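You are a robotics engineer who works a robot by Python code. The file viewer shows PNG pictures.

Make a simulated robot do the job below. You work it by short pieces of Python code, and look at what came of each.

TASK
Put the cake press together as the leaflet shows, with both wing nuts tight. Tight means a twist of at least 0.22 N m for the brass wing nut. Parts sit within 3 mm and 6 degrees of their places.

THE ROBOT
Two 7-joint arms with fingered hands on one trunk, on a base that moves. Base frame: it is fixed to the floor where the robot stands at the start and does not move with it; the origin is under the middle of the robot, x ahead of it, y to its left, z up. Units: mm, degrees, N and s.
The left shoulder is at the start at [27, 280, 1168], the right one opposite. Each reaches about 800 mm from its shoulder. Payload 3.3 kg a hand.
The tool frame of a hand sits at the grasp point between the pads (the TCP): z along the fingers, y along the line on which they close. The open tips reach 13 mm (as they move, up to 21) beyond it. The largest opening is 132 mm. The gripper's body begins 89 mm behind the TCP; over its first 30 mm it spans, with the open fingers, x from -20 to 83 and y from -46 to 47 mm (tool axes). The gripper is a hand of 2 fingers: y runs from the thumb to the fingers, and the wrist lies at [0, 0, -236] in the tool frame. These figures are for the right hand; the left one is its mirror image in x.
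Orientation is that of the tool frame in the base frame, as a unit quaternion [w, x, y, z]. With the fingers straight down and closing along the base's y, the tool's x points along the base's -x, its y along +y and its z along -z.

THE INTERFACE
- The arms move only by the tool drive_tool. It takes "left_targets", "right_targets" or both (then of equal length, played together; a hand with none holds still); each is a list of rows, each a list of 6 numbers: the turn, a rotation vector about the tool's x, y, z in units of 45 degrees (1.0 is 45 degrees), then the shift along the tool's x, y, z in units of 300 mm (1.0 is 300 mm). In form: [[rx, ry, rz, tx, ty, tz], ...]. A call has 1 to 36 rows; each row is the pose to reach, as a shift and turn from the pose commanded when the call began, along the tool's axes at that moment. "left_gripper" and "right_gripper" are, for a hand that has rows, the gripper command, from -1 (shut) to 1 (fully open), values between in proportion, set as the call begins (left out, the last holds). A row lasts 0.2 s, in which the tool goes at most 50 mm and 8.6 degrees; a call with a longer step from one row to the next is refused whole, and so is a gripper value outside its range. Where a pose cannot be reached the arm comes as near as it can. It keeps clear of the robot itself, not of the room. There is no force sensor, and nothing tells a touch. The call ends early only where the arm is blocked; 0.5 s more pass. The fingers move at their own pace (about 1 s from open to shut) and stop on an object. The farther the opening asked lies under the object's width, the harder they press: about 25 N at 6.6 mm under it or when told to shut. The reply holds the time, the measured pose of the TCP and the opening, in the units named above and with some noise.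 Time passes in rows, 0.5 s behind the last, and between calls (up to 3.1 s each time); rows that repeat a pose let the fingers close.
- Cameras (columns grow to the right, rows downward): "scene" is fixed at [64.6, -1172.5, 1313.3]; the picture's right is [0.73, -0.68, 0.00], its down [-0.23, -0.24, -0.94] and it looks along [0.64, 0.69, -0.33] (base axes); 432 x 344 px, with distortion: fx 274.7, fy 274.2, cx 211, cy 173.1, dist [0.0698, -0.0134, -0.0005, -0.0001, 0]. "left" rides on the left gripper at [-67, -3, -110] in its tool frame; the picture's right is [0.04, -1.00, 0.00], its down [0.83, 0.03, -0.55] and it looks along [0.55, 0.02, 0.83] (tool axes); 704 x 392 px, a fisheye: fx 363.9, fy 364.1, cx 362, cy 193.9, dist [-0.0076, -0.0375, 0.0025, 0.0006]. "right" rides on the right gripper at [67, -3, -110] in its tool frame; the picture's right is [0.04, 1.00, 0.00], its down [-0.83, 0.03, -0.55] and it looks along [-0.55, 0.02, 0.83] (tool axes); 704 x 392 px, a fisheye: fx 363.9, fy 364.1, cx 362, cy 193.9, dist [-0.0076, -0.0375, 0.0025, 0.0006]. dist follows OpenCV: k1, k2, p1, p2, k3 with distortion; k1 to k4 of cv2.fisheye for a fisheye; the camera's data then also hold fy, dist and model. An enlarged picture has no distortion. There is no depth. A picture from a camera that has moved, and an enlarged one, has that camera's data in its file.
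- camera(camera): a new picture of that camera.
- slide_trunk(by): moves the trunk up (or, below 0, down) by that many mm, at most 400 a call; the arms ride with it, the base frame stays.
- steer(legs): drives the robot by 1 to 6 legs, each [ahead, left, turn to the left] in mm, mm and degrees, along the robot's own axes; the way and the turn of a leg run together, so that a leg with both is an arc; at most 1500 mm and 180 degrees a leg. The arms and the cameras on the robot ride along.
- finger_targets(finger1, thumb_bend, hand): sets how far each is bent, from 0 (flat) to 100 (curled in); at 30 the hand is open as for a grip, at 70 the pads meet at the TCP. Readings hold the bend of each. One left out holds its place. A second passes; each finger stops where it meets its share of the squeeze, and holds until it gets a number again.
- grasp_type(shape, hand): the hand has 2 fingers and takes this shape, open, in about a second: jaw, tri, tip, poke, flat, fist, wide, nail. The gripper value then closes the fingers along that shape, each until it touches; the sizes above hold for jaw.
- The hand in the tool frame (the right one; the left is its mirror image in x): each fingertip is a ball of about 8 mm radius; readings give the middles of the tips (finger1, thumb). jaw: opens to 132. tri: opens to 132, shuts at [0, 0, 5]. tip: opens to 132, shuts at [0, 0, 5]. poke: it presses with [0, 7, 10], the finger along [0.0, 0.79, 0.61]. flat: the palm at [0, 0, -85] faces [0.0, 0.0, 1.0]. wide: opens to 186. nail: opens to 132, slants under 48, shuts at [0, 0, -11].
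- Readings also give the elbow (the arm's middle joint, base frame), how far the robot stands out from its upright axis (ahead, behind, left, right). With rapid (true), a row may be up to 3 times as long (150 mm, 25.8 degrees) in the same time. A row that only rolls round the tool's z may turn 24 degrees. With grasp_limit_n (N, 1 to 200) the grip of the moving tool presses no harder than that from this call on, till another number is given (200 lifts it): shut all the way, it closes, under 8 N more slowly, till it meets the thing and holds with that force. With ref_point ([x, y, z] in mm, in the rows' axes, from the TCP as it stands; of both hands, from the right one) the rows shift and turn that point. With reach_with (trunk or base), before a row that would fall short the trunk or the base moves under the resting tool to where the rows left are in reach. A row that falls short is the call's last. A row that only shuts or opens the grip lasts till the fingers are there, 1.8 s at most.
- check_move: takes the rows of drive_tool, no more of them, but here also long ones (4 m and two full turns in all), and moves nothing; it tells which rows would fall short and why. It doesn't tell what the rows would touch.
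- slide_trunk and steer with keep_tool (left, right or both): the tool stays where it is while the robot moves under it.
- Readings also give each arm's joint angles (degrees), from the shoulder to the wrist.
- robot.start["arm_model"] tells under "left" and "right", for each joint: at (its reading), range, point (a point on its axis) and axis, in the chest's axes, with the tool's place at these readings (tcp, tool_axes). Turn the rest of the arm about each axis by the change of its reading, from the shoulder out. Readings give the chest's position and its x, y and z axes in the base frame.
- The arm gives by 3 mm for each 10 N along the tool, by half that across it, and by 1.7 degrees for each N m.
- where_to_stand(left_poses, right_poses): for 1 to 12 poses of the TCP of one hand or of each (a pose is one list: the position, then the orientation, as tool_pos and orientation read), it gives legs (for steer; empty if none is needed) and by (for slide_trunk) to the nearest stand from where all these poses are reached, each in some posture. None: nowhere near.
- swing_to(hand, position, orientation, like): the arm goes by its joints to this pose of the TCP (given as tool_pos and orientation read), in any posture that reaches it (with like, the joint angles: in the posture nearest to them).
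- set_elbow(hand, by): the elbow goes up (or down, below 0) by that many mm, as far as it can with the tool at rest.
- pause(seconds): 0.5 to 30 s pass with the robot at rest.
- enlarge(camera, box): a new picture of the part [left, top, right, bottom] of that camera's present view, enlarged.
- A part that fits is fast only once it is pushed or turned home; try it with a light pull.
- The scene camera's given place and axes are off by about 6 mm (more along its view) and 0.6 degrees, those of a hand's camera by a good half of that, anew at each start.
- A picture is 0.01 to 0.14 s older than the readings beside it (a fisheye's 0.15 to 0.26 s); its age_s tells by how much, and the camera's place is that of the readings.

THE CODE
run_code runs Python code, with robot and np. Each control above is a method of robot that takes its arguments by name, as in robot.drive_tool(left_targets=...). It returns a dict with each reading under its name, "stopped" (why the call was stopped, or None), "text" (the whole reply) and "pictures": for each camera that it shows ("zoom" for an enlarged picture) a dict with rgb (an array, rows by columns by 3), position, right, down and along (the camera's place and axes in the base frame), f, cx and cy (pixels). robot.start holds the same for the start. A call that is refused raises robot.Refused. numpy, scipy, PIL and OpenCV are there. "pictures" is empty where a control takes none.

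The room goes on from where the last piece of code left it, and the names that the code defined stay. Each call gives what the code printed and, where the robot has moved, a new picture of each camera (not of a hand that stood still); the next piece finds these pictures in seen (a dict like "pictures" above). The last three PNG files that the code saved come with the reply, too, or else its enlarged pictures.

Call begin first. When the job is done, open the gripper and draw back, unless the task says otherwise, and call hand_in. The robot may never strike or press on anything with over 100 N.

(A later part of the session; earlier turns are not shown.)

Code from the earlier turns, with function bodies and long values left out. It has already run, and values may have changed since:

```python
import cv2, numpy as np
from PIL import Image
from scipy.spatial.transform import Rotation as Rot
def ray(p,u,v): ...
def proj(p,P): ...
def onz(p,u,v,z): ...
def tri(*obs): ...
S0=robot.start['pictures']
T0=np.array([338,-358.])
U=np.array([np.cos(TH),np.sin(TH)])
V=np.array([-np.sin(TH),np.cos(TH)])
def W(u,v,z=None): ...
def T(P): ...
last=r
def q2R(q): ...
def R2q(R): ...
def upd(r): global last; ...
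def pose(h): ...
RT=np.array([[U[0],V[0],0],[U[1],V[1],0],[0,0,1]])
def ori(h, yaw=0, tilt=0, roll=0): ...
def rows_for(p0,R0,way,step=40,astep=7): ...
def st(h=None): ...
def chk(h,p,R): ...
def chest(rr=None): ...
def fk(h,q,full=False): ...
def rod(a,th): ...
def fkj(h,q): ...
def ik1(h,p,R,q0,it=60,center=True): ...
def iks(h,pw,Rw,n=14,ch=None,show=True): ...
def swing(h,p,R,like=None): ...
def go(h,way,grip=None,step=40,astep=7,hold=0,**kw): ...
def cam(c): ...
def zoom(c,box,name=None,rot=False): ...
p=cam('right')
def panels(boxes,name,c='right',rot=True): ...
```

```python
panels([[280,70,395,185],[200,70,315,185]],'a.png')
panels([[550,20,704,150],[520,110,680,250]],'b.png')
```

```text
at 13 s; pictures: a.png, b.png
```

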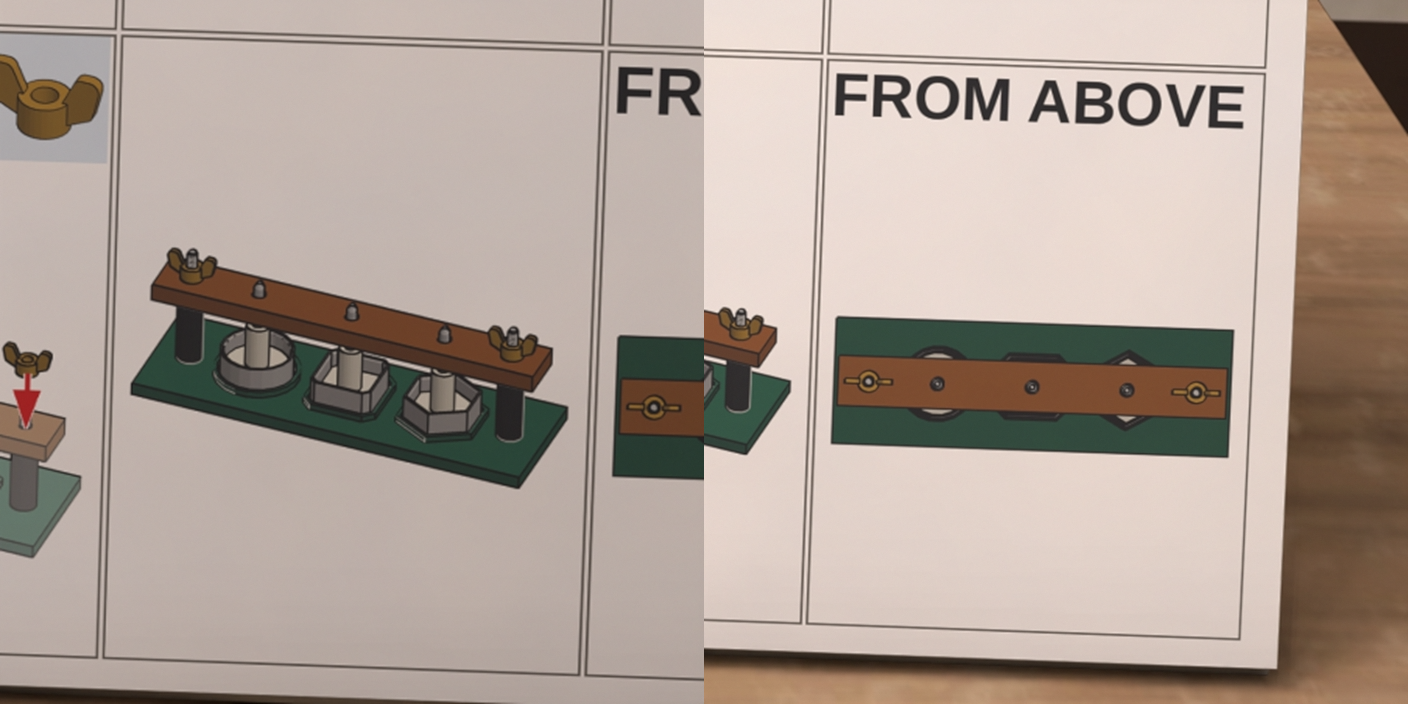

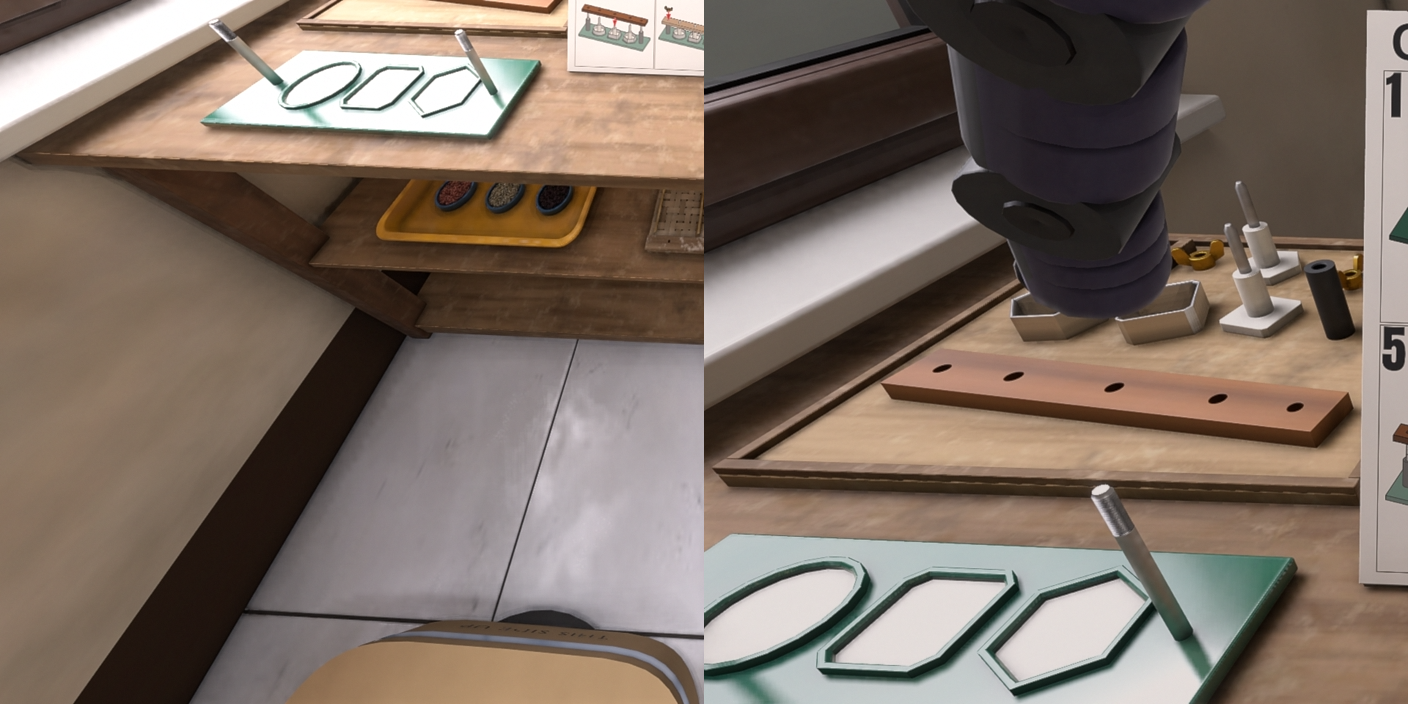

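```python
upd(robot.grasp_type(shape='jaw',hand='right'))
def cs():
    c,C=chest();print('chest T',T(c),'x',RT.T@C[:,0],'travel',last['trunk travel left (down, up)'],'out',last['stands out'],'base',T(last['robot x, y, heading'][:2]+[0])[:2],last['robot x, y, heading'][2]-12)
cs()
upd(robot.slide_trunk(by=-120));cs();st()
upd(robot.slide_trunk(by=270));cs();st()
```

```text
chest T [ 587.04  506.52 1166.7 ] x [-0.01 -1.   -0.04] travel [-448.0, 313.0] out [466.0, 301.0, 336.0, 500.0] base [588.34 518.41] -90.8
chest T [ 587.92  494.78 1046.4 ] x [-0.01 -1.   -0.09] travel [-328.0, 433.0] out [466.0, 301.0, 339.0, 496.0] base [588.34 518.41] -90.8
left T [ 661.52  179.69 1037.9 ] z-axis [ 0.  0. -1.] y-axis [ 1.   -0.01  0.  ] w 131.9 j [159.5, -1.6, -115.6, 84.5, -72.3, 66.5, -98.6] elb [ 833.86  336.38 1299.4 ]
right T [307.95  68.88 965.2 ] z-axis [-0.   -0.41 -0.91] y-axis [ 1. -0.  0.] w 131.5 j [-24.5, 146.4, 51.7, 114.0, -63.0, 20.5, 74.7] elb [ 163.7   343.98 1259.9 ]
chest T [ 585.91  511.77 1313.8 ] x [-0.01 -1.   -0.01] travel [-598.0, 163.0] out [467.0, 301.0, 338.0, 495.0] base [588.34 518.41] -90.8
left T [ 660.89  178.19 1306.9 ] z-axis [ 0.  0. -1.] y-axis [ 1.   -0.01  0.  ] w 131.9 j [157.9, -4.2, -126.3, 83.9, -56.3, 71.2, -92.5] elb [ 823.52  365.16 1574.7 ]
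right T [ 306.66   69.05 1230.9 ] z-axis [-0.   -0.41 -0.91] y-axis [ 1. -0.  0.] w 131.5 j [-34.1, 146.5, 55.4, 108.8, -66.5, 19.3, 70.9] elb [ 165.17  340.81 1516.6 ]
at 20 s; pictures: scene, right, left
```

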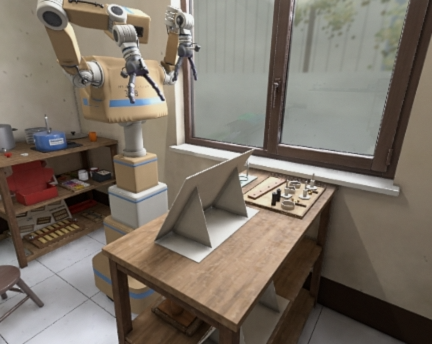

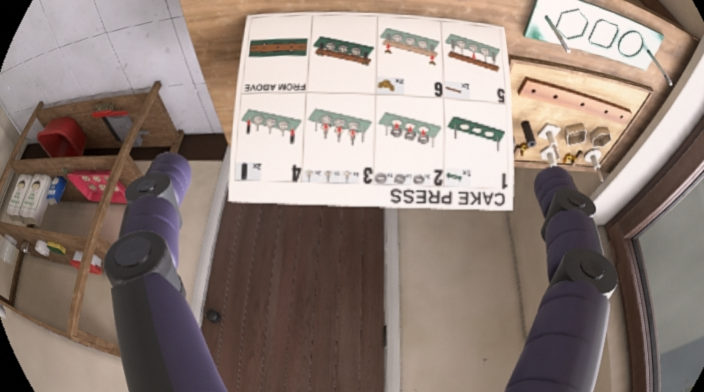

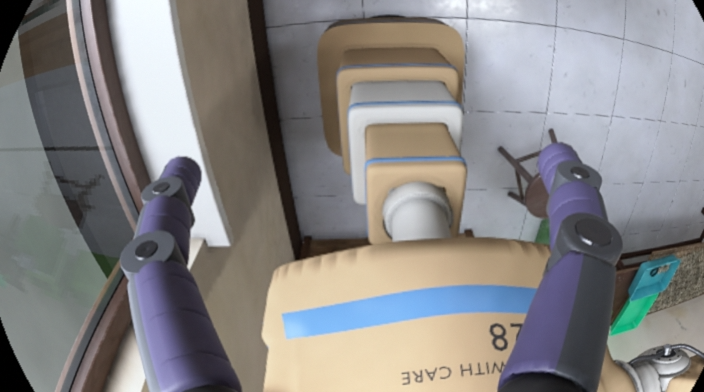

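```python
zA=zoom('right',[500,0,690,190],'a.png',rot=False)
def mkch(u,v,z,hd):
    pit=np.interp(z,[1046,1167,1314,1480],[0.09,0.037,0.01,0]);fw=np.interp(z,[1046,1167,1314,1480],[24,12,7,5])
    Rz=RT@Rot.from_euler('z',hd,degrees=True).as_matrix()
    return W(u,v,z)+Rz[:,0]*fw, Rz@Rot.from_euler('y',pit).as_matrix()
for z in (1200,1300):
  ch=mkch(640,275,z,0)
  for P in [(625,-80,800),(625,-80,950),(880,-80,800),(880,-80,950),(650,-400,800),(880,-400,800),(760,-300,950)]:
    o=iks('right',W(*P),ori('right',45),n=10,ch=ch,show=False)
    print(z,P,[(np.round(q).astype(int).tolist(),int(m),np.round(T(e)).astype(int).tolist()) for q,m,e in o[:2]])
```

```text
1200 (625, -80, 800) []
1200 (625, -80, 950) []
1200 (880, -80, 800) [([101, -17, 134, 132, 52, -18, 120], 5, [951, 62, 1229]), ([68, 66, -89, 131, -80, -20, 108], 3, [800, -258, 1144])]
1200 (880, -80, 950) []
1200 (650, -400, 800) [([126, 67, 107, 89, 41, 13, 65], 39, [746, -282, 1244]), ([-6, 111, -92, 92, 9, 19, 47], 35, [676, -286, 1279])]
1200 (880, -400, 800) [([97, 43, 125, 66, 55, 18, 111], 21, [867, -218, 1203]), ([-51, 109, -6, 72, -33, 27, 51], 14, [759, -280, 1235])]
1200 (760, -300, 950) [([129, 25, 92, 123, 56, 18, 72], 20, [869, -153, 1352]), ([27, 134, -61, 124, -47, 19, 54], 13, [602, -232, 1372])]
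1300 (625, -80, 800) [([-20, 76, -84, 132, 24, -53, 24], 11, [634, -280, 1210]), ([147, 104, 111, 132, 20, -53, 23], 11, [619, -279, 1214])]
1300 (625, -80, 950) []
1300 (880, -80, 800) [([-13, -3, 16, 115, 6, -101, -67], 13, [624, 2, 1011]), ([-13, 2, 9, 114, 21, -102, -74], 13, [622, -20, 1012])]
1300 (880, -80, 950) [([-53, 132, 19, 138, -44, -10, 115], 6, [843, -213, 1401]), ([110, -18, 131, 138, 53, -10, 116], 4, [937, 67, 1379])]
1300 (650, -400, 800) [([-12, 92, -82, 76, 5, 17, 47], 54, [664, -296, 1285]), ([144, 87, 119, 76, 7, 16, 48], 25, [669, -296, 1285])]
1300 (880, -400, 800) [([15, 40, 54, 41, -51, -78, -57], 32, [733, -210, 1105]), ([40, 64, -63, 29, -63, 7, 7], 21, [771, -254, 1193])]
1300 (760, -300, 950) [([116, 35, 112, 118, 48, 3, 75], 26, [869, -194, 1388]), ([12, 120, -67, 119, -31, 5, 55], 25, [650, -270, 1423])]
at 20 s; pictures: a.png
```

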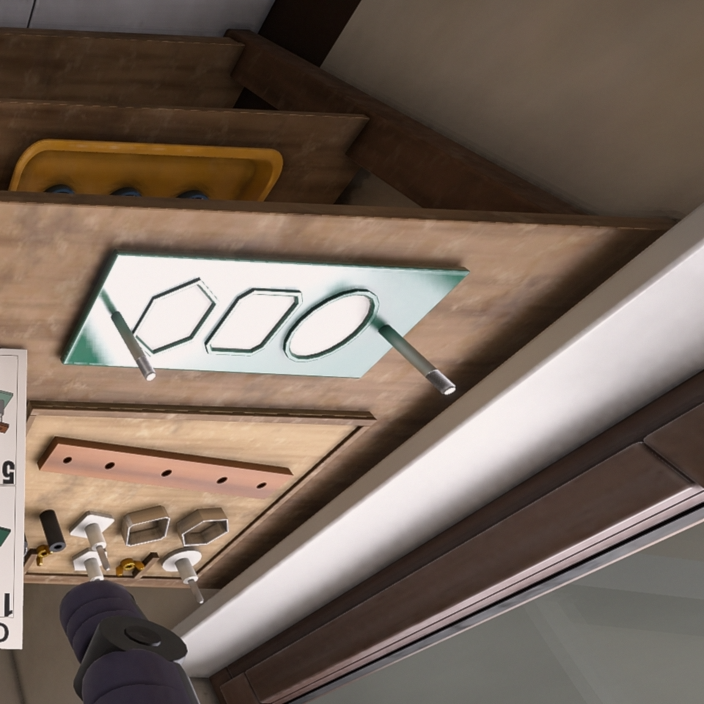

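```python
for n,(u,v,z) in dict(stud1=(107,296,782),stud2=(385,328,782),pl1=(117,254,782),pl2=(469,271,782),pl3=(360,377,782),pl4=(63,362,782),hole1=(67,460,790),hole5=(261,485,790),sleeve=(48,518,778),sqpl=(93,528,785),hexpl=(88,562,785),rdpl=(181,561,785),sq=(146,530,785),hx=(203,532,785),nut1=(128,570,785),nut2=(42,558,785),tc=(682,215,772),wall=(205,590,772)).items():
    print(n,T(onz(zA,u,v,z)))
# sill front edge
sc=S0['scene']
print('sill',T(tri((sc,169.5,147),(seen['left'],230,246))[0]),tri((sc,169.5,147),(seen['left'],230,246))[1])
for z in (800,850,900): print(z,T(onz(zA,700,208,z)),T(onz(zA,170,635,z)),T(onz(sc,169.5,147,z)),T(onz(sc,399,188,z)))
for u,v in [(203,0),(243,120),(278,220)]:print('wall foot',T(onz(seen['left'],u+50,v,0)))
```

```text
stud1 [597.62 -62.33 782.  ]
stud2 [880.84 -79.49 782.  ]
pl1 [587.67 -28.18 782.  ]
pl2 [905.24 -28.45 782.  ]
pl3 [ 904.74 -129.35  782.  ]
pl4 [ 587.02 -127.08  782.  ]
hole1 [ 646.17 -244.72  790.  ]
hole5 [ 909.93 -271.62  790.  ]
sleeve [ 676.22 -356.29  778.  ]
sqpl [ 743.8  -365.67  785.  ]
hexpl [ 775.51 -440.56  785.  ]
rdpl [ 915.2  -430.21  785.  ]
sq [ 820.68 -365.69  785.  ]
hx [ 903.48 -365.4   785.  ]
nut1 [ 847.79 -456.42  785.  ]
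nut2 [ 700.88 -435.06  785.  ]
tc [1043.76   15.15  772.  ]
wall [1020.82 -517.76  772.  ]
sill [990.8  629.55 827.13] [2.79, 2.79]
800 [1012.18   28.34  800.  ] [1017.1  -620.04  800.  ] [1069.5   701.19  800.  ] [1093.15 -760.71  800.  ]
850 [942.35  42.74 850.  ] [ 946.78 -541.57  850.  ] [922.77 560.82 850.  ] [ 944.12 -758.68  850.  ]
900 [872.51  57.14 900.  ] [ 876.46 -463.1   900.  ] [776.05 420.45 900.  ] [ 795.1  -756.65  900.  ]
wall foot [1080.6   141.77    0.  ]
wall foot [982.06 668.4    0.  ]
wall foot [ 888.01 1205.28    0.  ]
at 20 s; pictures: none, as the robot has not moved
```

```python
import time
print('stool',T(onz(S0['left'],222,105,450)))
def base():
    x,y,h=last['robot x, y, heading'];return np.array([x,y]),h
def drive(u,v,hd=None,**kw):
    b,h=base();d=W(u,v)-b;a=np.radians(h)
    legs=[[float(d[0]*np.cos(a)+d[1]*np.sin(a)),float(-d[0]*np.sin(a)+d[1]*np.cos(a)),0]]
    if hd is not None and abs(hd+12-h)>0.7: legs.append([0,0,float(hd+12-h)])
    return upd(robot.steer(legs=legs,**kw))
drive(400,560,0);cs();st()
def RB(x,y,z):
    b,h=base();a=np.radians(h);return np.array([b[0]+x*np.cos(a)-y*np.sin(a),b[1]+x*np.sin(a)+y*np.cos(a),z])
for P in [(150,520,1000),(200,450,950),(100,600,900)]:
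    print(P);iks('left',RB(*P),ori('left',-90));print(chk('left',RB(*P),pose('left')[1]).split('\n')[0])
for P in [(250,-550,1050),(150,-600,1000)]:
    print(P);iks('right',RB(*P),ori('right',60));print(chk('right',RB(*P),ori('right',60)).split('\n')[0])
```

```text
stool [-30.64 813.19 450.  ]
chest T [ 404.03  558.4  1314.  ] x [ 1.    0.01 -0.01] travel [-596.0, 165.0] out [467.0, 304.0, 339.0, 494.0] base [400.74 555.42] 0.6999999999999993
left T [ 735.96  640.07 1305.7 ] z-axis [-0.  0. -1.] y-axis [-0.01  1.    0.  ] w 131.9 j [158.0, -4.2, -126.2, 83.8, -56.3, 71.3, -92.5] elb [ 542.39  793.78 1577.2 ]
right T [ 854.26  290.95 1232.1 ] z-axis [ 0.41  0.01 -0.91] y-axis [-0.02  1.   -0.  ] w 131.5 j [-34.1, 146.6, 55.5, 108.8, -66.5, 19.4, 71.0] elb [ 585.17  139.89 1515.6 ]
(150, 520, 1000)
left [ 114.   18.  107.  131.   57.    2. -147.] margin 13 elbow T [ 666.  959. 1414.]
left [  14.  121.  -51.  132.  -45.    2. -156.] margin 12 elbow T [ 401. 1101. 1445.]
left hand would fall short: row 4, 5, 6 (row 4: joint 3, 4 at its end (1 is at the shoulder); short by 84.0 mm and 0.0 degrees; another posture of the arm reaches the last pose; with reach_with the robot looks for a place from which the rows are in reach)
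(200, 450, 950)
left [ 103.    2.  121.  132.   58.  -10. -129.] margin 12 elbow T [ 703.  879. 1364.]
left [ -30.  111.   -7.  133.  -49.  -10. -137.] margin 11 elbow T [ 489. 1114. 1389.]
left [  47.   89.  -64.  132.  -78.  -12. -139.] margin 6 elbow T [ 446. 1131. 1302.]
left hand would fall short: row 5 (row 5: joint 3, 4 at its end (1 is at the shoulder); short by 79.0 mm and 1.0 degrees; another posture of the arm reaches the last pose; with reach_with the robot looks for a place from which the rows are in reach)
(100, 600, 900)
left [  90.   39.  118.  105.   62.   -7. -142.] margin 22 elbow T [ 627. 1043. 1301.]
left [ -15.  113.  -62.  109.  -10.    4. -171.] margin 1 elbow T [ 452. 1118. 1400.]
left hand would fall short: row 4, 5, 6, 7, 8 (row 4: joint 3, 4 at its end (1 is at the shoulder); short by 67.0 mm and 0.0 degrees; another posture of the arm reaches the last pose; with reach_with the robot looks for a place from which the rows are in reach)
(250, -550, 1050)
right [120.  12. 109. 109.  57.  20.  88.] margin 27 elbow T [ 671.  195. 1445.]
right [ -8. 121. -18. 110. -54.  20.  54.] margin 26 elbow T [ 473.   26. 1451.]
every row is in reach
(150, -600, 1000)
right [119.  31. 107. 110.  51.  12.  69.] margin 33 elbow T [ 635.  108. 1421.]
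right [ 11. 121. -56. 111. -40.  15.  40.] margin 26 elbow T [ 418.   17. 1444.]
every row is in reach
at 25 s; pictures: scene, right, left
```

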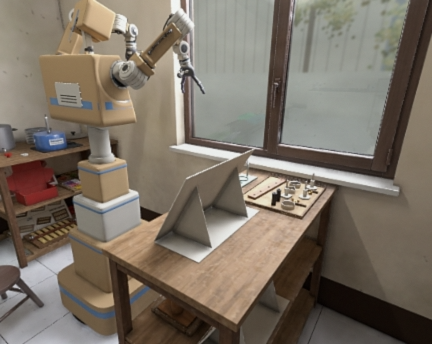

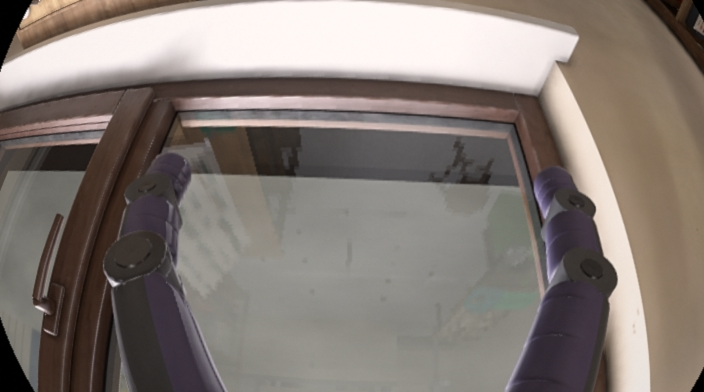

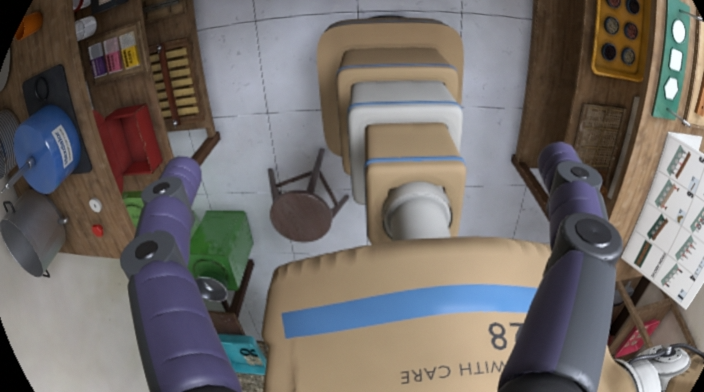

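```python
go('right',(RB(200,-600,1100),ori('right',45)));st('right')
for P,y in [((200,500,1250),90),((200,550,1200),120),((150,600,1200),150),((150,650,1150),150),((230,400,1300),90)]:
    print(P,y,chk('left',RB(*P),ori('left',y)).split('\n')[0])
```

```text
off by [-2.53  1.61 -0.6 ] ang 0.4 []
right T [ 605.52  -40.48 1099.4 ] z-axis [-0.    0.01 -1.  ] y-axis [0.71 0.7  0.  ] w 131.5 j [17.0, 121.0, -32.0, 105.5, -69.6, 25.3, 52.8] elb [ 406.85   19.54 1453.7 ]
(200, 500, 1250) 90 left hand would fall short: row 6, 7, 8, 9 (row 6: joint 1, 5 at its end (1 is at the shoulder); short by 35.0 mm and 14.0 degrees; another posture of the arm reaches the last pose; with reach_with the robot looks for a place from which the rows are in reach)
(200, 550, 1200) 120 left hand would fall short: row 4, 5, 6, 7, 8 (row 4: joint 1, 7 at its end (1 is at the shoulder); short by 27.0 mm and 8.0 degrees; another posture of the arm reaches the last pose; with reach_with the robot looks for a place from which the rows are in reach)
(150, 600, 1200) 150 left hand would fall short: row 4, 5, 6, 7 (row 4: joint 1, 5, 7 at its end (1 is at the shoulder); short by 46.0 mm and 10.0 degrees; another posture of the arm reaches the last pose; with reach_with the robot looks for a place from which the rows are in reach)
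(150, 650, 1150) 150 left hand would fall short: row 4, 5, 6, 7 (row 4: joint 1, 5, 7 at its end (1 is at the shoulder); short by 58.0 mm and 12.0 degrees; another posture of the arm reaches the last pose; with reach_with the robot looks for a place from which the rows are in reach)
(230, 400, 1300) 90 left hand would fall short: row 7, 8, 9 (row 7: joint 1, 5 at its end (1 is at the shoulder); short by 32.0 mm and 16.0 degrees; another posture of the arm reaches the last pose; with reach_with the robot looks for a place from which the rows are in reach)
at 28 s; pictures: scene, right
```

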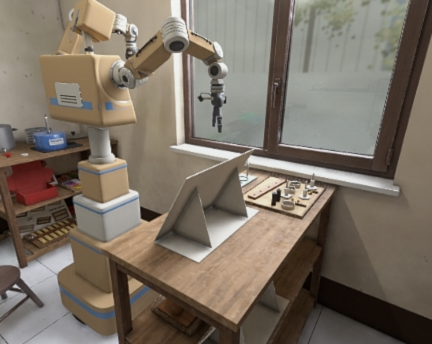

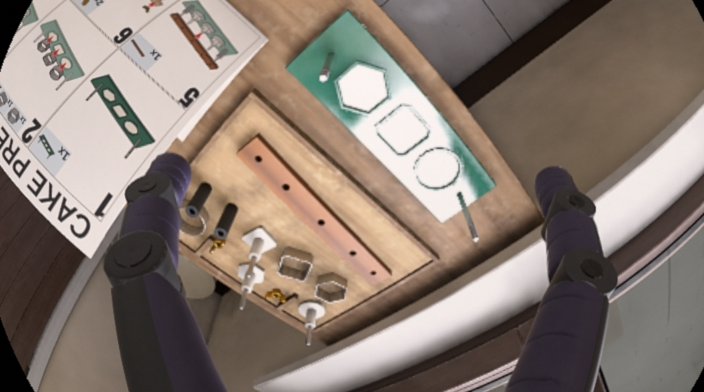

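```python
def fkw(h,q):
    c,C=chest();p,R,pts,J=fkj(h,q);return c+C@p,C@R,c+pts@C.T
q0=np.array(last['left_joint angles'])
for q1 in ([125,50,-100,100,-50,20,-90],[115,60,-100,110,-40,10,-90],[120,75,-100,115,-20,10,-90]):
    print(q1)
    for s in (0.33,.66,1):
        p,R,pts=fkw('left',q0+(np.array(q1)-q0)*s);print('  ',T(p),RT.T@R[:,2],T(pts[3]))
```

```text
[125, 50, -100, 100, -50, 20, -90]
   [ 779.39  647.06 1297.09] [ 0.07 -0.28 -0.96] [ 583.39  883.02 1549.67]
   [ 835.74  673.47 1295.  ] [ 0.23 -0.51 -0.83] [ 602.15  968.03 1497.25]
   [ 895.5   745.56 1294.49] [ 0.48 -0.59 -0.65] [ 586.7  1043.14 1430.39]
[115, 60, -100, 110, -40, 10, -90]
   [ 782.46  649.41 1275.48] [ 0.05 -0.32 -0.95] [ 594.6   899.7  1537.09]
   [ 838.09  676.54 1256.05] [ 0.23 -0.59 -0.78] [ 608.59  997.39 1463.83]
   [ 892.41  761.69 1241.35] [ 0.54 -0.62 -0.57] [ 568.42 1076.12 1382.24]
[120, 75, -100, 115, -20, 10, -90]
   [ 783.93  643.6  1301.93] [ 0.08 -0.43 -0.9 ] [ 584.23  924.02 1536.98]
   [ 841.58  677.38 1331.6 ] [ 0.31 -0.76 -0.57] [ 576.5  1036.87 1453.88]
   [ 888.15  801.22 1375.51] [ 0.7  -0.7  -0.14] [ 503.1  1111.29 1362.17]
at 28 s; pictures: none, as the robot has not moved
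```

```python
for q1 in ([100,60,-150,100,-20,10,-90],[90,70,-140,100,-20,10,-90],[60,70,-120,100,-20,10,-90],[40,60,-110,100,-20,-20,-90],[30,20,-60,70,-20,-20,-90]):
    print(q1)
    for s in (0.33,.66,1):
        p,R,pts=fkw('left',q0+(np.array(q1)-q0)*s);print('  ',T(p),RT.T@R[:,2],T(pts[3]))
```

```text
[100, 60, -150, 100, -20, 10, -90]
   [ 822.16  720.77 1202.43] [-0.   -0.25 -0.97] [ 616.99  904.53 1515.32]
   [ 832.85  817.01 1041.08] [ 0.05 -0.4  -0.92] [ 632.48 1005.05 1413.83]
   [729.72 928.6  875.84] [ 0.13 -0.36 -0.93] [ 571.88 1083.12 1318.32]
[90, 70, -140, 100, -20, 10, -90]
   [ 817.69  711.38 1196.53] [-0.04 -0.32 -0.95] [ 624.41  919.85 1501.39]
   [ 823.98  808.01 1028.76] [ 0.05 -0.51 -0.86] [ 623.72 1029.7  1382.6 ]
   [706.83 940.12 862.79] [ 0.18 -0.41 -0.89] [ 528.53 1105.02 1293.6 ]
[60, 70, -120, 100, -20, 10, -90]
   [ 789.35  672.63 1157.32] [-0.19 -0.39 -0.9 ] [ 652.35  918.33 1464.93]
   [764.35 743.02 969.68] [-0.12 -0.64 -0.76] [ 636.58 1027.06 1312.38]
   [610.76 891.48 805.99] [ 0.02 -0.51 -0.86] [ 510.79 1102.78 1241.81]
[40, 60, -110, 100, -20, -20, -90]
   [ 797.96  643.91 1114.97] [-0.14 -0.38 -0.91] [ 671.32  901.42 1439.82]
   [759.1  704.01 894.45] [-0.03 -0.55 -0.83] [ 651.55  999.16 1260.39]
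   [556.22 889.1  722.79] [ 0.01 -0.22 -0.98] [ 512.67 1076.56 1179.93]
[30, 20, -60, 70, -20, -20, -90]
   [ 771.67  493.15 1178.91] [-0.17 -0.54 -0.83] [ 681.86  831.56 1434.42]
   [ 855.62  445.26 1078.25] [ 0.1  -0.88 -0.46] [ 693.83  871.72 1234.94]
   [862.36 630.39 799.59] [ 0.5  -0.51 -0.7 ] [ 566.17  914.98 1077.59]
at 28 s; pictures: none, as the robot has not moved
```

```python
q1=[55,60,-120,95,-20,10,-90]
p,R,pts=fkw('left',q1);print(T(p))
try:
    swing('left',p,R,q1)
except robot.Refused as e: print(e)
st();cs()
```

```text
[587.31 849.7  771.66]
left T [587.71 850.19 772.  ] z-axis [-0.1  -0.53 -0.85] y-axis [-0.9   0.4  -0.15] w 131.9 j [55.6, 60.1, -120.9, 95.9, -19.6, 9.2, -89.8] elb [ 545.12 1080.78 1209.8 ]
right T [ 606.37  -41.27 1100.2 ] z-axis [-0. -0. -1.] y-axis [ 0.71  0.7  -0.  ] w 131.5 j [16.6, 120.7, -32.0, 105.1, -69.4, 24.9, 52.6] elb [ 408.47   20.42 1452.6 ]
chest T [ 402.02  558.11 1315.8 ] x [ 1.    0.01 -0.01] travel [-596.0, 165.0] out [280.0, 304.0, 591.0, 667.0] base [400.74 555.42] 0.6999999999999993
at 31 s; pictures: scene, left
```

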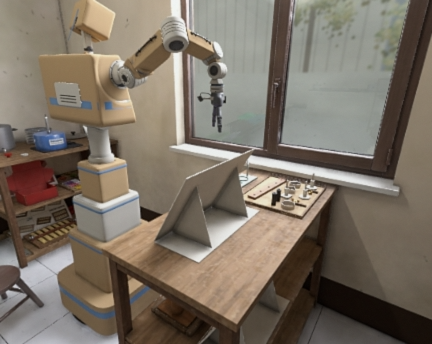

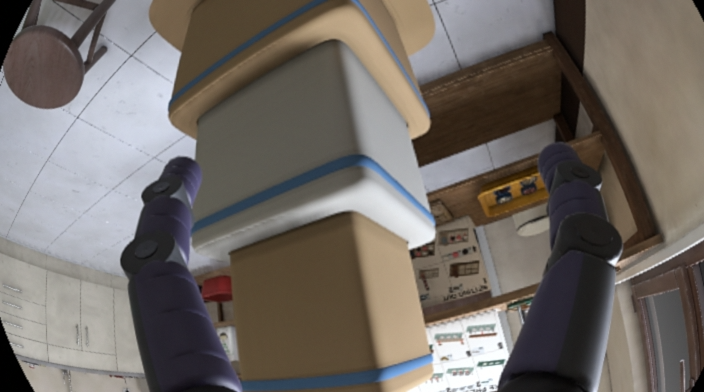

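```python
go('right',(RB(100,-580,1090),ori('right',0)))
drive(660,470,0);cs()
upd(robot.slide_trunk(by=-40))
go('right',(W(745,0,950),ori('right',0)));st('right')
```

```text
chest T [ 662.26  472.74 1316.  ] x [ 1.    0.01 -0.01] travel [-597.0, 164.0] out [280.0, 304.0, 591.0, 622.0] base [659.   470.88] 0.5999999999999996
off by [  2.58 -15.16  12.4 ] ang 0.3 ['right hand out of reach, approached as far as the arm can: row 4 (row 4: joint 4 at its end (1 is at the shoulder); short by 20.0 mm and 0.0 degrees)']
right T [747.58 -15.16 962.4 ] z-axis [ 0.  0. -1.] y-axis [1.   0.01 0.  ] w 131.5 j [34.1, 127.6, -73.8, 143.8, -45.7, -5.1, 109.6] elb [ 606.47  -52.85 1408.2 ]
at 39 s; pictures: scene, right, left
```

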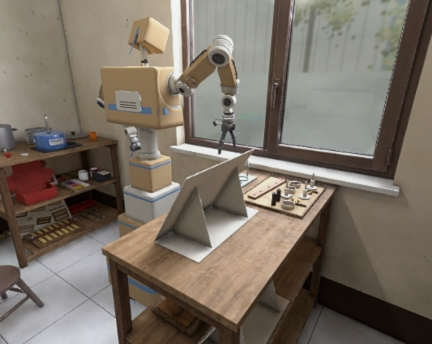

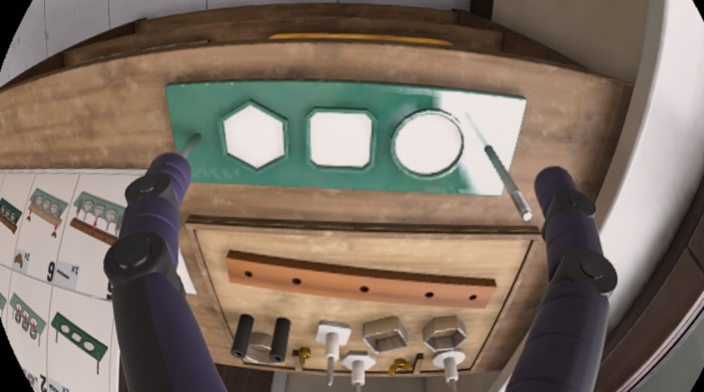

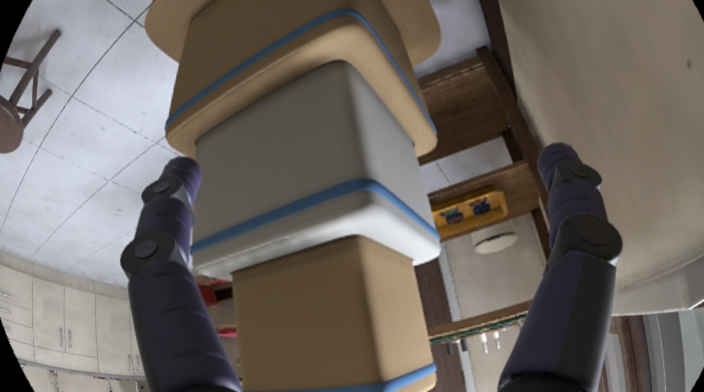

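```python
for i in range(4):
    r=robot.camera(camera='right');p=r['pictures']['right'];print(p['position'],np.round(p['along']*1000,1),np.round(p['right']*1000,1),[k for k in r if k not in('text','pictures','stopped')][:3])
for i in range(6):
    r=upd(robot.pause(seconds=0.5));print(r['right_tool_pos'],r['right_orientation'],r['right_joint angles'],r['robot x, y, heading'],r['chest position'])
    p=cam('right');print('   ',p['position'],np.round(p['along']*1000,1),np.round(p['right']*1000,1))
z=zoom('right',[160,40,540,240],'a.png');print({a:(b if a!='rgb' else b.shape) for a,b in z.items()})
z=zoom('right',[210,230,510,392],'b.png');print({a:(b if a!='rgb' else b.shape) for a,b in z.items()})
```

```text
[1055.3 -154.6 1074.5] [ 141.  -534.4 -833.4] [967.7 252.1   2. ] ['taken']
[1055.3 -154.6 1074.5] [ 141.  -534.4 -833.4] [967.7 252.1   2. ] ['taken']
[1055.3 -154.6 1074.5] [ 141.  -534.4 -833.4] [967.7 252.1   2. ] ['taken']
[1055.3 -154.6 1074.5] [ 141.  -534.4 -833.4] [967.7 252.1   2. ] ['taken']
[1072.6, -217.0, 962.0] [-0.001, 0.627, 0.779, 0.001] [34.2, 127.5, -73.9, 143.8, -45.7, -5.1, 109.6] [884.7, 239.7, 12.6] [888.2, 242.8, 1276.1]
    [1055.5 -154.3 1074.1] [ 141.5 -533.1 -834.2] [967.5 252.8   2.6]
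[1072.6, -217.1, 962.0] [0.0, 0.627, 0.779, 0.002] [34.2, 127.5, -73.9, 143.8, -45.7, -5.1, 109.6] [884.7, 239.6, 12.6] [888.2, 242.8, 1276.1]
    [1055.5 -154.4 1074.2] [ 141.5 -533.2 -834.1] [967.6 252.6   2.6]
[1072.6, -217.1, 962.0] [-0.001, 0.627, 0.779, 0.001] [34.2, 127.5, -73.9, 143.8, -45.7, -5.1, 109.6] [884.6, 239.6, 12.6] [888.2, 242.8, 1276.1]
    [1055.5 -154.4 1074.2] [ 141.4 -533.2 -834.1] [967.6 252.6   2.6]
[1072.6, -217.1, 962.0] [-0.001, 0.627, 0.779, 0.001] [34.2, 127.5, -73.9, 143.8, -45.7, -5.1, 109.6] [884.6, 239.6, 12.6] [888.2, 242.8, 1276.1]
    [1055.4 -154.4 1074.2] [ 141.4 -533.1 -834.1] [967.6 252.6   2.5]
[1072.6, -217.1, 962.0] [-0.001, 0.627, 0.779, 0.001] [34.2, 127.5, -73.9, 143.8, -45.7, -5.1, 109.6] [884.6, 239.6, 12.6] [888.2, 242.8, 1276.1]
    [1055.4 -154.4 1074.1] [ 141.4 -533.2 -834.1] [967.6 252.6   2.5]
[1072.6, -217.1, 962.0] [-0.001, 0.627, 0.779, 0.001] [34.2, 127.5, -73.9, 143.8, -45.7, -5.1, 109.6] [884.6, 239.6, 12.6] [888.2, 242.8, 1276.1]
    [1055.4 -154.4 1074.1] [ 141.4 -533.2 -834.1] [967.6 252.6   2.5]
{'position': array([1055.4, -154.4, 1074.1]), 'right': array([0.97, 0.25, 0.  ]), 'down': array([ 0.21, -0.81,  0.55]), 'along': array([ 0.14, -0.53, -0.83]), 'f': 559.8, 'cx': 380.0, 'cy': 456.5, 'age_s': 0.235, 'rgb': (704, 704, 3)}
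{'position': array([1055.4, -154.4, 1074.1]), 'right': array([0.97, 0.25, 0.  ]), 'down': array([ 0.21, -0.81,  0.55]), 'along': array([ 0.14, -0.53, -0.83]), 'f': 705.0, 'cx': 357.4, 'cy': 84.0, 'age_s': 0.235, 'rgb': (704, 704, 3)}
at 42 s; pictures: scene, a.png, b.png
```

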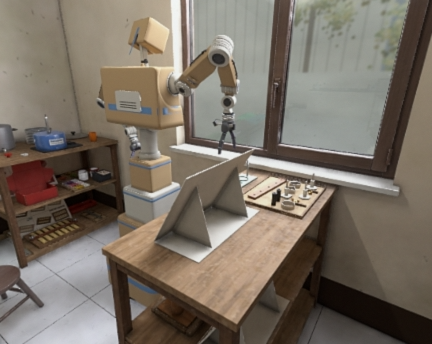

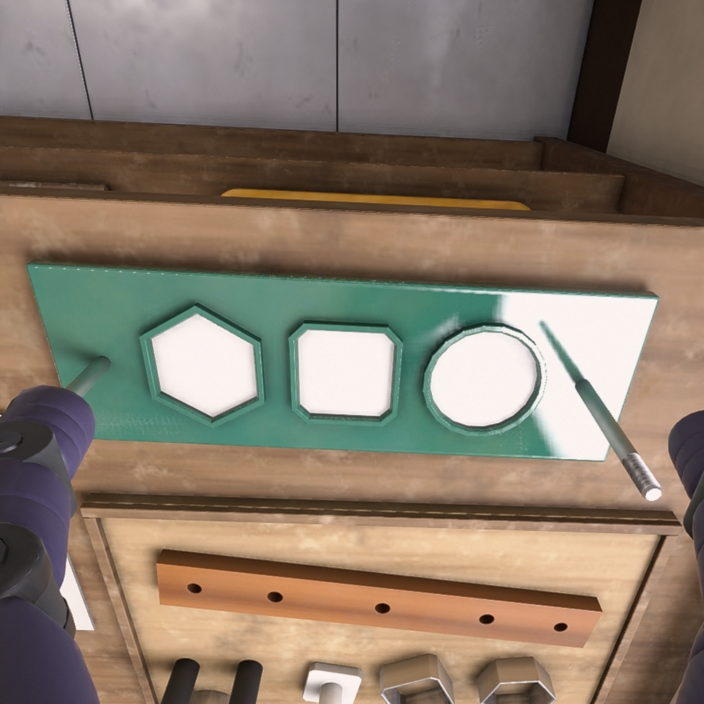

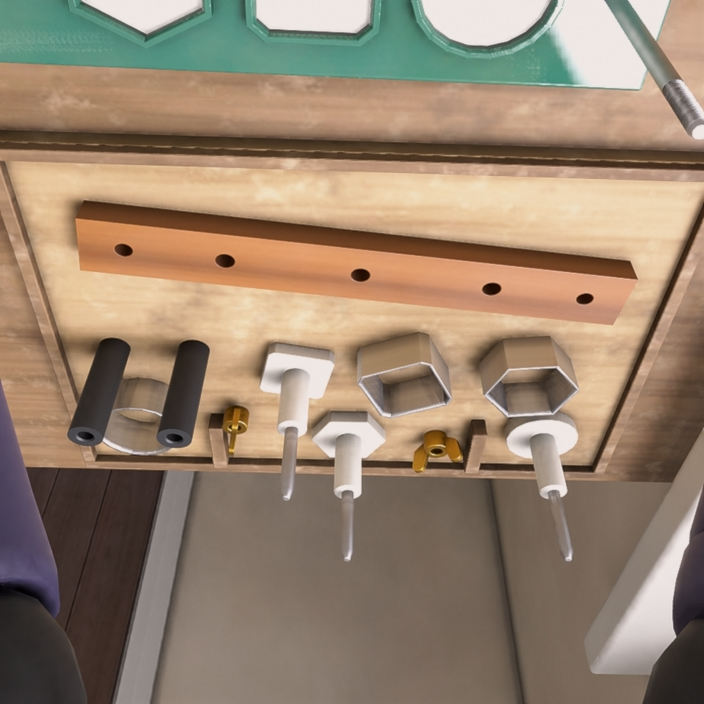

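```python
CAMT=np.array([67,-3,-110.]);CAMA=np.array([-0.5513,0.0229,0.834])
def viewpose(C,yaw,tilt,d,roll=0):
    R=ori('right',yaw,tilt,roll);c=W(*C)-R@CAMA*d
    return c-R@CAMT,R
def okmove(h,way,step=60,astep=10):
    if isinstance(way,tuple): way=[way]
    p0,R0=pose(h);rows=rows_for(p0,R0,way,step,astep)
    t=robot.check_move(**{h+'_targets':rows})['text'].split('\n')[0]
    return t=='every row is in reach',t
drive(640,540,0);upd(robot.slide_trunk(by=30));cs()
for yaw,tilt,d in [(0,0,330),(0,-20,310),(0,15,380),(-45,0,330),(-80,-10,320),(45,0,330),(90,-10,320),(135,-15,320),(180,-15,320)]:
    p,R=viewpose((760,-110,780),yaw,tilt,d)
    print(yaw,tilt,T(p),okmove('right',(p,R)))
```

```text
chest T [ 644.85  541.87 1304.1 ] x [ 1.    0.01 -0.01] travel [-588.0, 173.0] out [280.0, 310.0, 590.0, 588.0] base [642.49 544.72] 0.6999999999999993
0 0 [755.44   4.93 945.22] (True, 'every row is in reach')
0 -20 [755.9  -63.17 955.12] (True, 'every row is in reach')
0 15 [754.3   81.19 942.99] (False, 'right hand would fall short: row 1, 2 (row 1: joint 4 at its end (1 is at the shoulder); short by 29.0 mm and 7.0 degrees; the last pose is in reach with the trunk moved by 50.0 mm; with reach_with the robot looks for a place from which the rows are in reach)')
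-45 0 [838.04 -25.51 945.22] (True, 'every row is in reach')
-80 -10 [838.54 -91.76 953.5 ] (True, 'every row is in reach')
45 0 [675.51 -31.96 945.22] (True, 'every row is in reach')
90 -10 [ 679.49 -114.33  953.5 ] (True, 'every row is in reach')
135 -15 [ 717.04 -159.08  959.85] (True, 'every row is in reach')
180 -15 [ 764.33 -175.08  959.85] (True, 'every row is in reach')
at 44 s; pictures: scene, right, left
```

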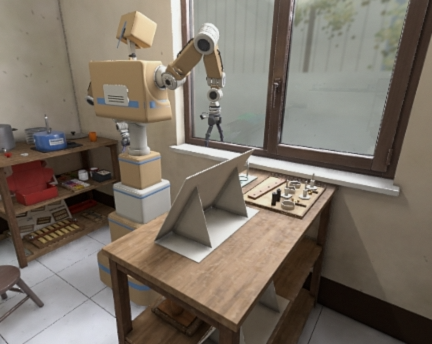

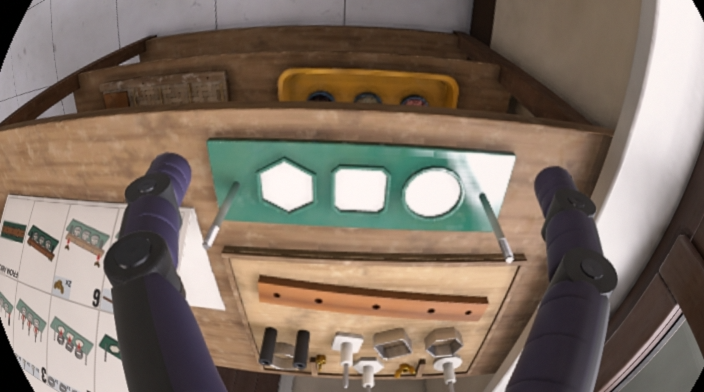

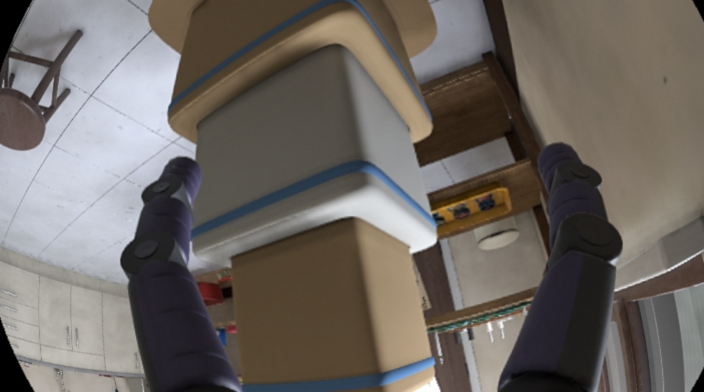

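```python
import pickle
VIEWS=[]
def tiles(boxes=None,settle=0.5):
    if settle: upd(robot.pause(seconds=settle))
    boxes=boxes or [[182,10,372,200],[352,10,542,200],[182,185,372,375],[352,185,542,375]]
    return [zoom('right',b) for b in boxes]
t0=time.time()
for yaw,tilt,d in [(0,0,330),(0,-22,310),(-45,0,330),(-80,-10,320),(-20,8,360),(45,0,330),(90,-10,320),(135,-15,320),(180,-15,320),(100,-28,310),(30,12,370)]:
    p,R=viewpose((760,-110,780),yaw,tilt,d)
    ok,t=okmove('right',(p,R))
    if not ok: print(yaw,t);continue
    go('right',(p,R));VIEWS.append(tiles());print(yaw,tilt,last['right_joint angles'],round(time.time()-t0))
def mosaic(ims,n,s=1):
    ims=[cv2.resize(i,None,fx=s,fy=s,interpolation=cv2.INTER_AREA) for i in ims]
    while len(ims)%n: ims.append(ims[0]*0)
    return np.vstack([np.hstack(ims[i:i+n]) for i in range(0,len(ims),n)])
Image.fromarray(mosaic([mosaic([t['rgb'] for t in v],2,0.25) for v in VIEWS],4)).save('a.png')
```

```text
off by [-0.63 -2.92  2.28] ang 0.4 []
0 0 [22.4, 118.6, -73.0, 127.0, -36.4, -2.8, 102.9] 10
off by [ 1.32  2.31 -0.35] ang 0.3 []
0 -22 [14.9, 109.4, -70.3, 84.1, -40.3, 45.0, 79.8] 20
off by [-0.17 -0.15 -2.62] ang 0.1 []
-45 0 [26.5, 103.7, -55.9, 110.2, -58.7, 2.0, 146.8] 30
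-80 -10 [32.7, 110.2, -71.5, 98.4, -41.0, 13.9, 168.4] 41
-20 8 [23.2, 99.6, -47.1, 133.3, -72.9, -13.9, 148.0] 53
45 0 [25.7, 125.8, -94.3, 122.9, -22.0, 1.6, 42.2] 65
90 -10 [9.5, 118.2, -76.3, 100.5, -32.6, 18.2, -2.9] 77
135 -15 [-4.3, 117.8, -62.1, 97.6, -33.5, 10.9, -42.5] 88
180 -15 [-7.1, 120.0, -65.2, 99.5, -16.9, 5.5, -82.6] 100
100 -28 [-33.3, 108.5, -15.1, 85.1, -69.9, 15.7, -10.7] 112
30 right hand would fall short: row 8 (row 8: joint 4 at its end (1 is at the shoulder); short by 7.0 mm and 3.0 degrees; the last pose is in reach with the trunk moved by 50.0 mm; with reach_with the robot looks for a place from which the rows are in reach)
at 70 s; pictures: scene, right, a.png
```

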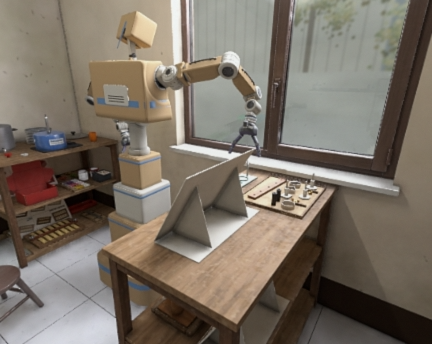

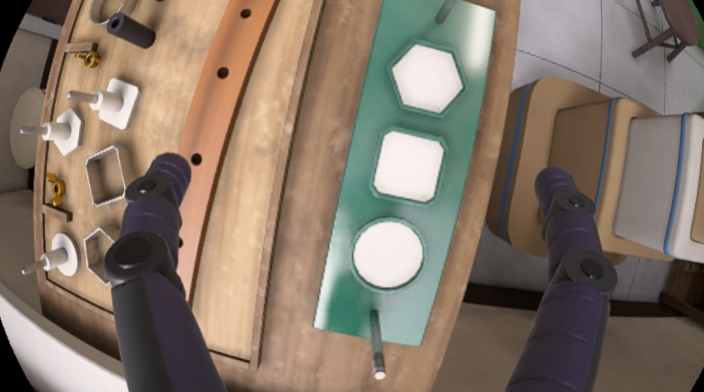

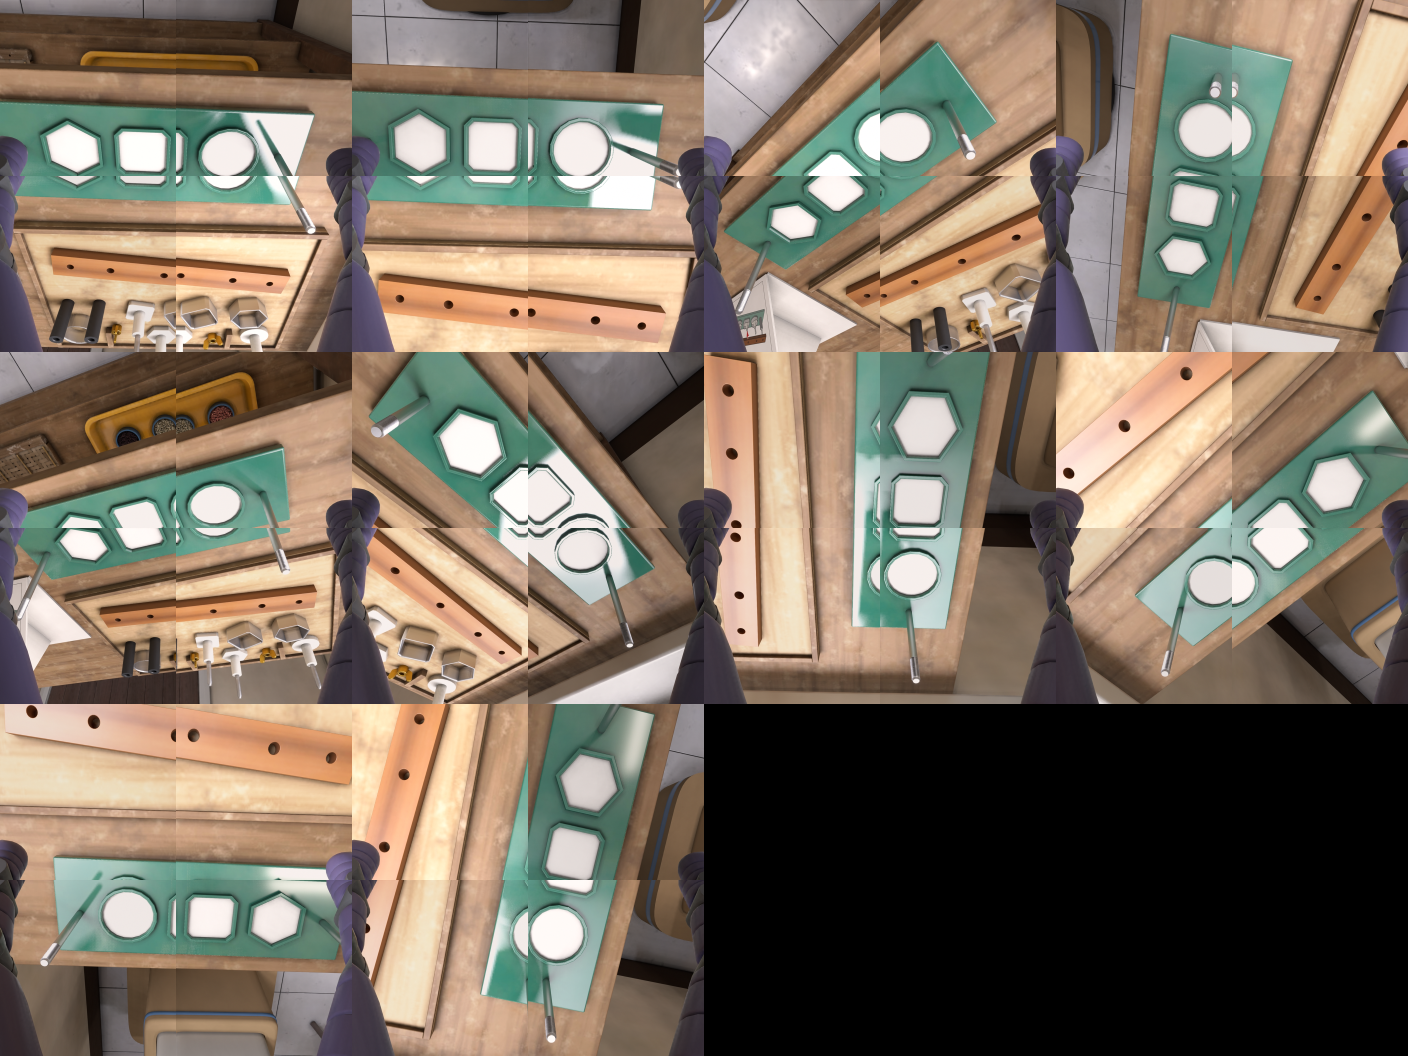

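```python
def ortho(tl,u0,u1,v0,v1,z,s=0.4):
    us=np.arange(u0,u1,s);vs=np.arange(v1,v0,-s)
    UU,VV=np.meshgrid(us,vs);P=np.concatenate([T0+UU[...,None]*U+VV[...,None]*V,np.full(UU.shape+(1,),float(z))],-1).reshape(-1,3)
    out=np.zeros(UU.shape+(3,),np.uint8);idx=np.full(UU.shape,-1);best=np.full(UU.shape,-1.)
    for k,t in enumerate(tl):
        q=proj(t,P).reshape(UU.shape+(2,)).astype(np.float32);H,Wd=t['rgb'].shape[:2]
        m=np.minimum(np.minimum(q[...,0],Wd-1-q[...,0]),np.minimum(q[...,1],H-1-q[...,1]))
        im=cv2.remap(t['rgb'],q[...,0],q[...,1],cv2.INTER_LINEAR)
        sel=(m>2)&(m>best);out[sel]=im[sel];idx[sel]=k;best[sel]=m[sel]
    return out,idx
u0,u1,v0,v1,s=560,1000,-330,10,0.4
OR=[ortho(v,u0,u1,v0,v1,772,s) for v in VIEWS]
def hp(o):
    g=np.log(o[0][...,:].astype(np.float32).mean(2)+10)
    return cv2.GaussianBlur(g,(0,0),1.5)-cv2.GaussianBlur(g,(0,0),8)
HP=[hp(o) for o in OR]
Image.fromarray(mosaic([OR[1][0],OR[6][0],np.repeat(np.clip(128+HP[1]*2000,0,255).astype(np.uint8)[...,None],3,2),np.repeat(np.clip(128+HP[6]*2000,0,255).astype(np.uint8)[...,None],3,2)],2,0.65)).save('a.png')
```

```text
at 70 s; pictures: a.png
```

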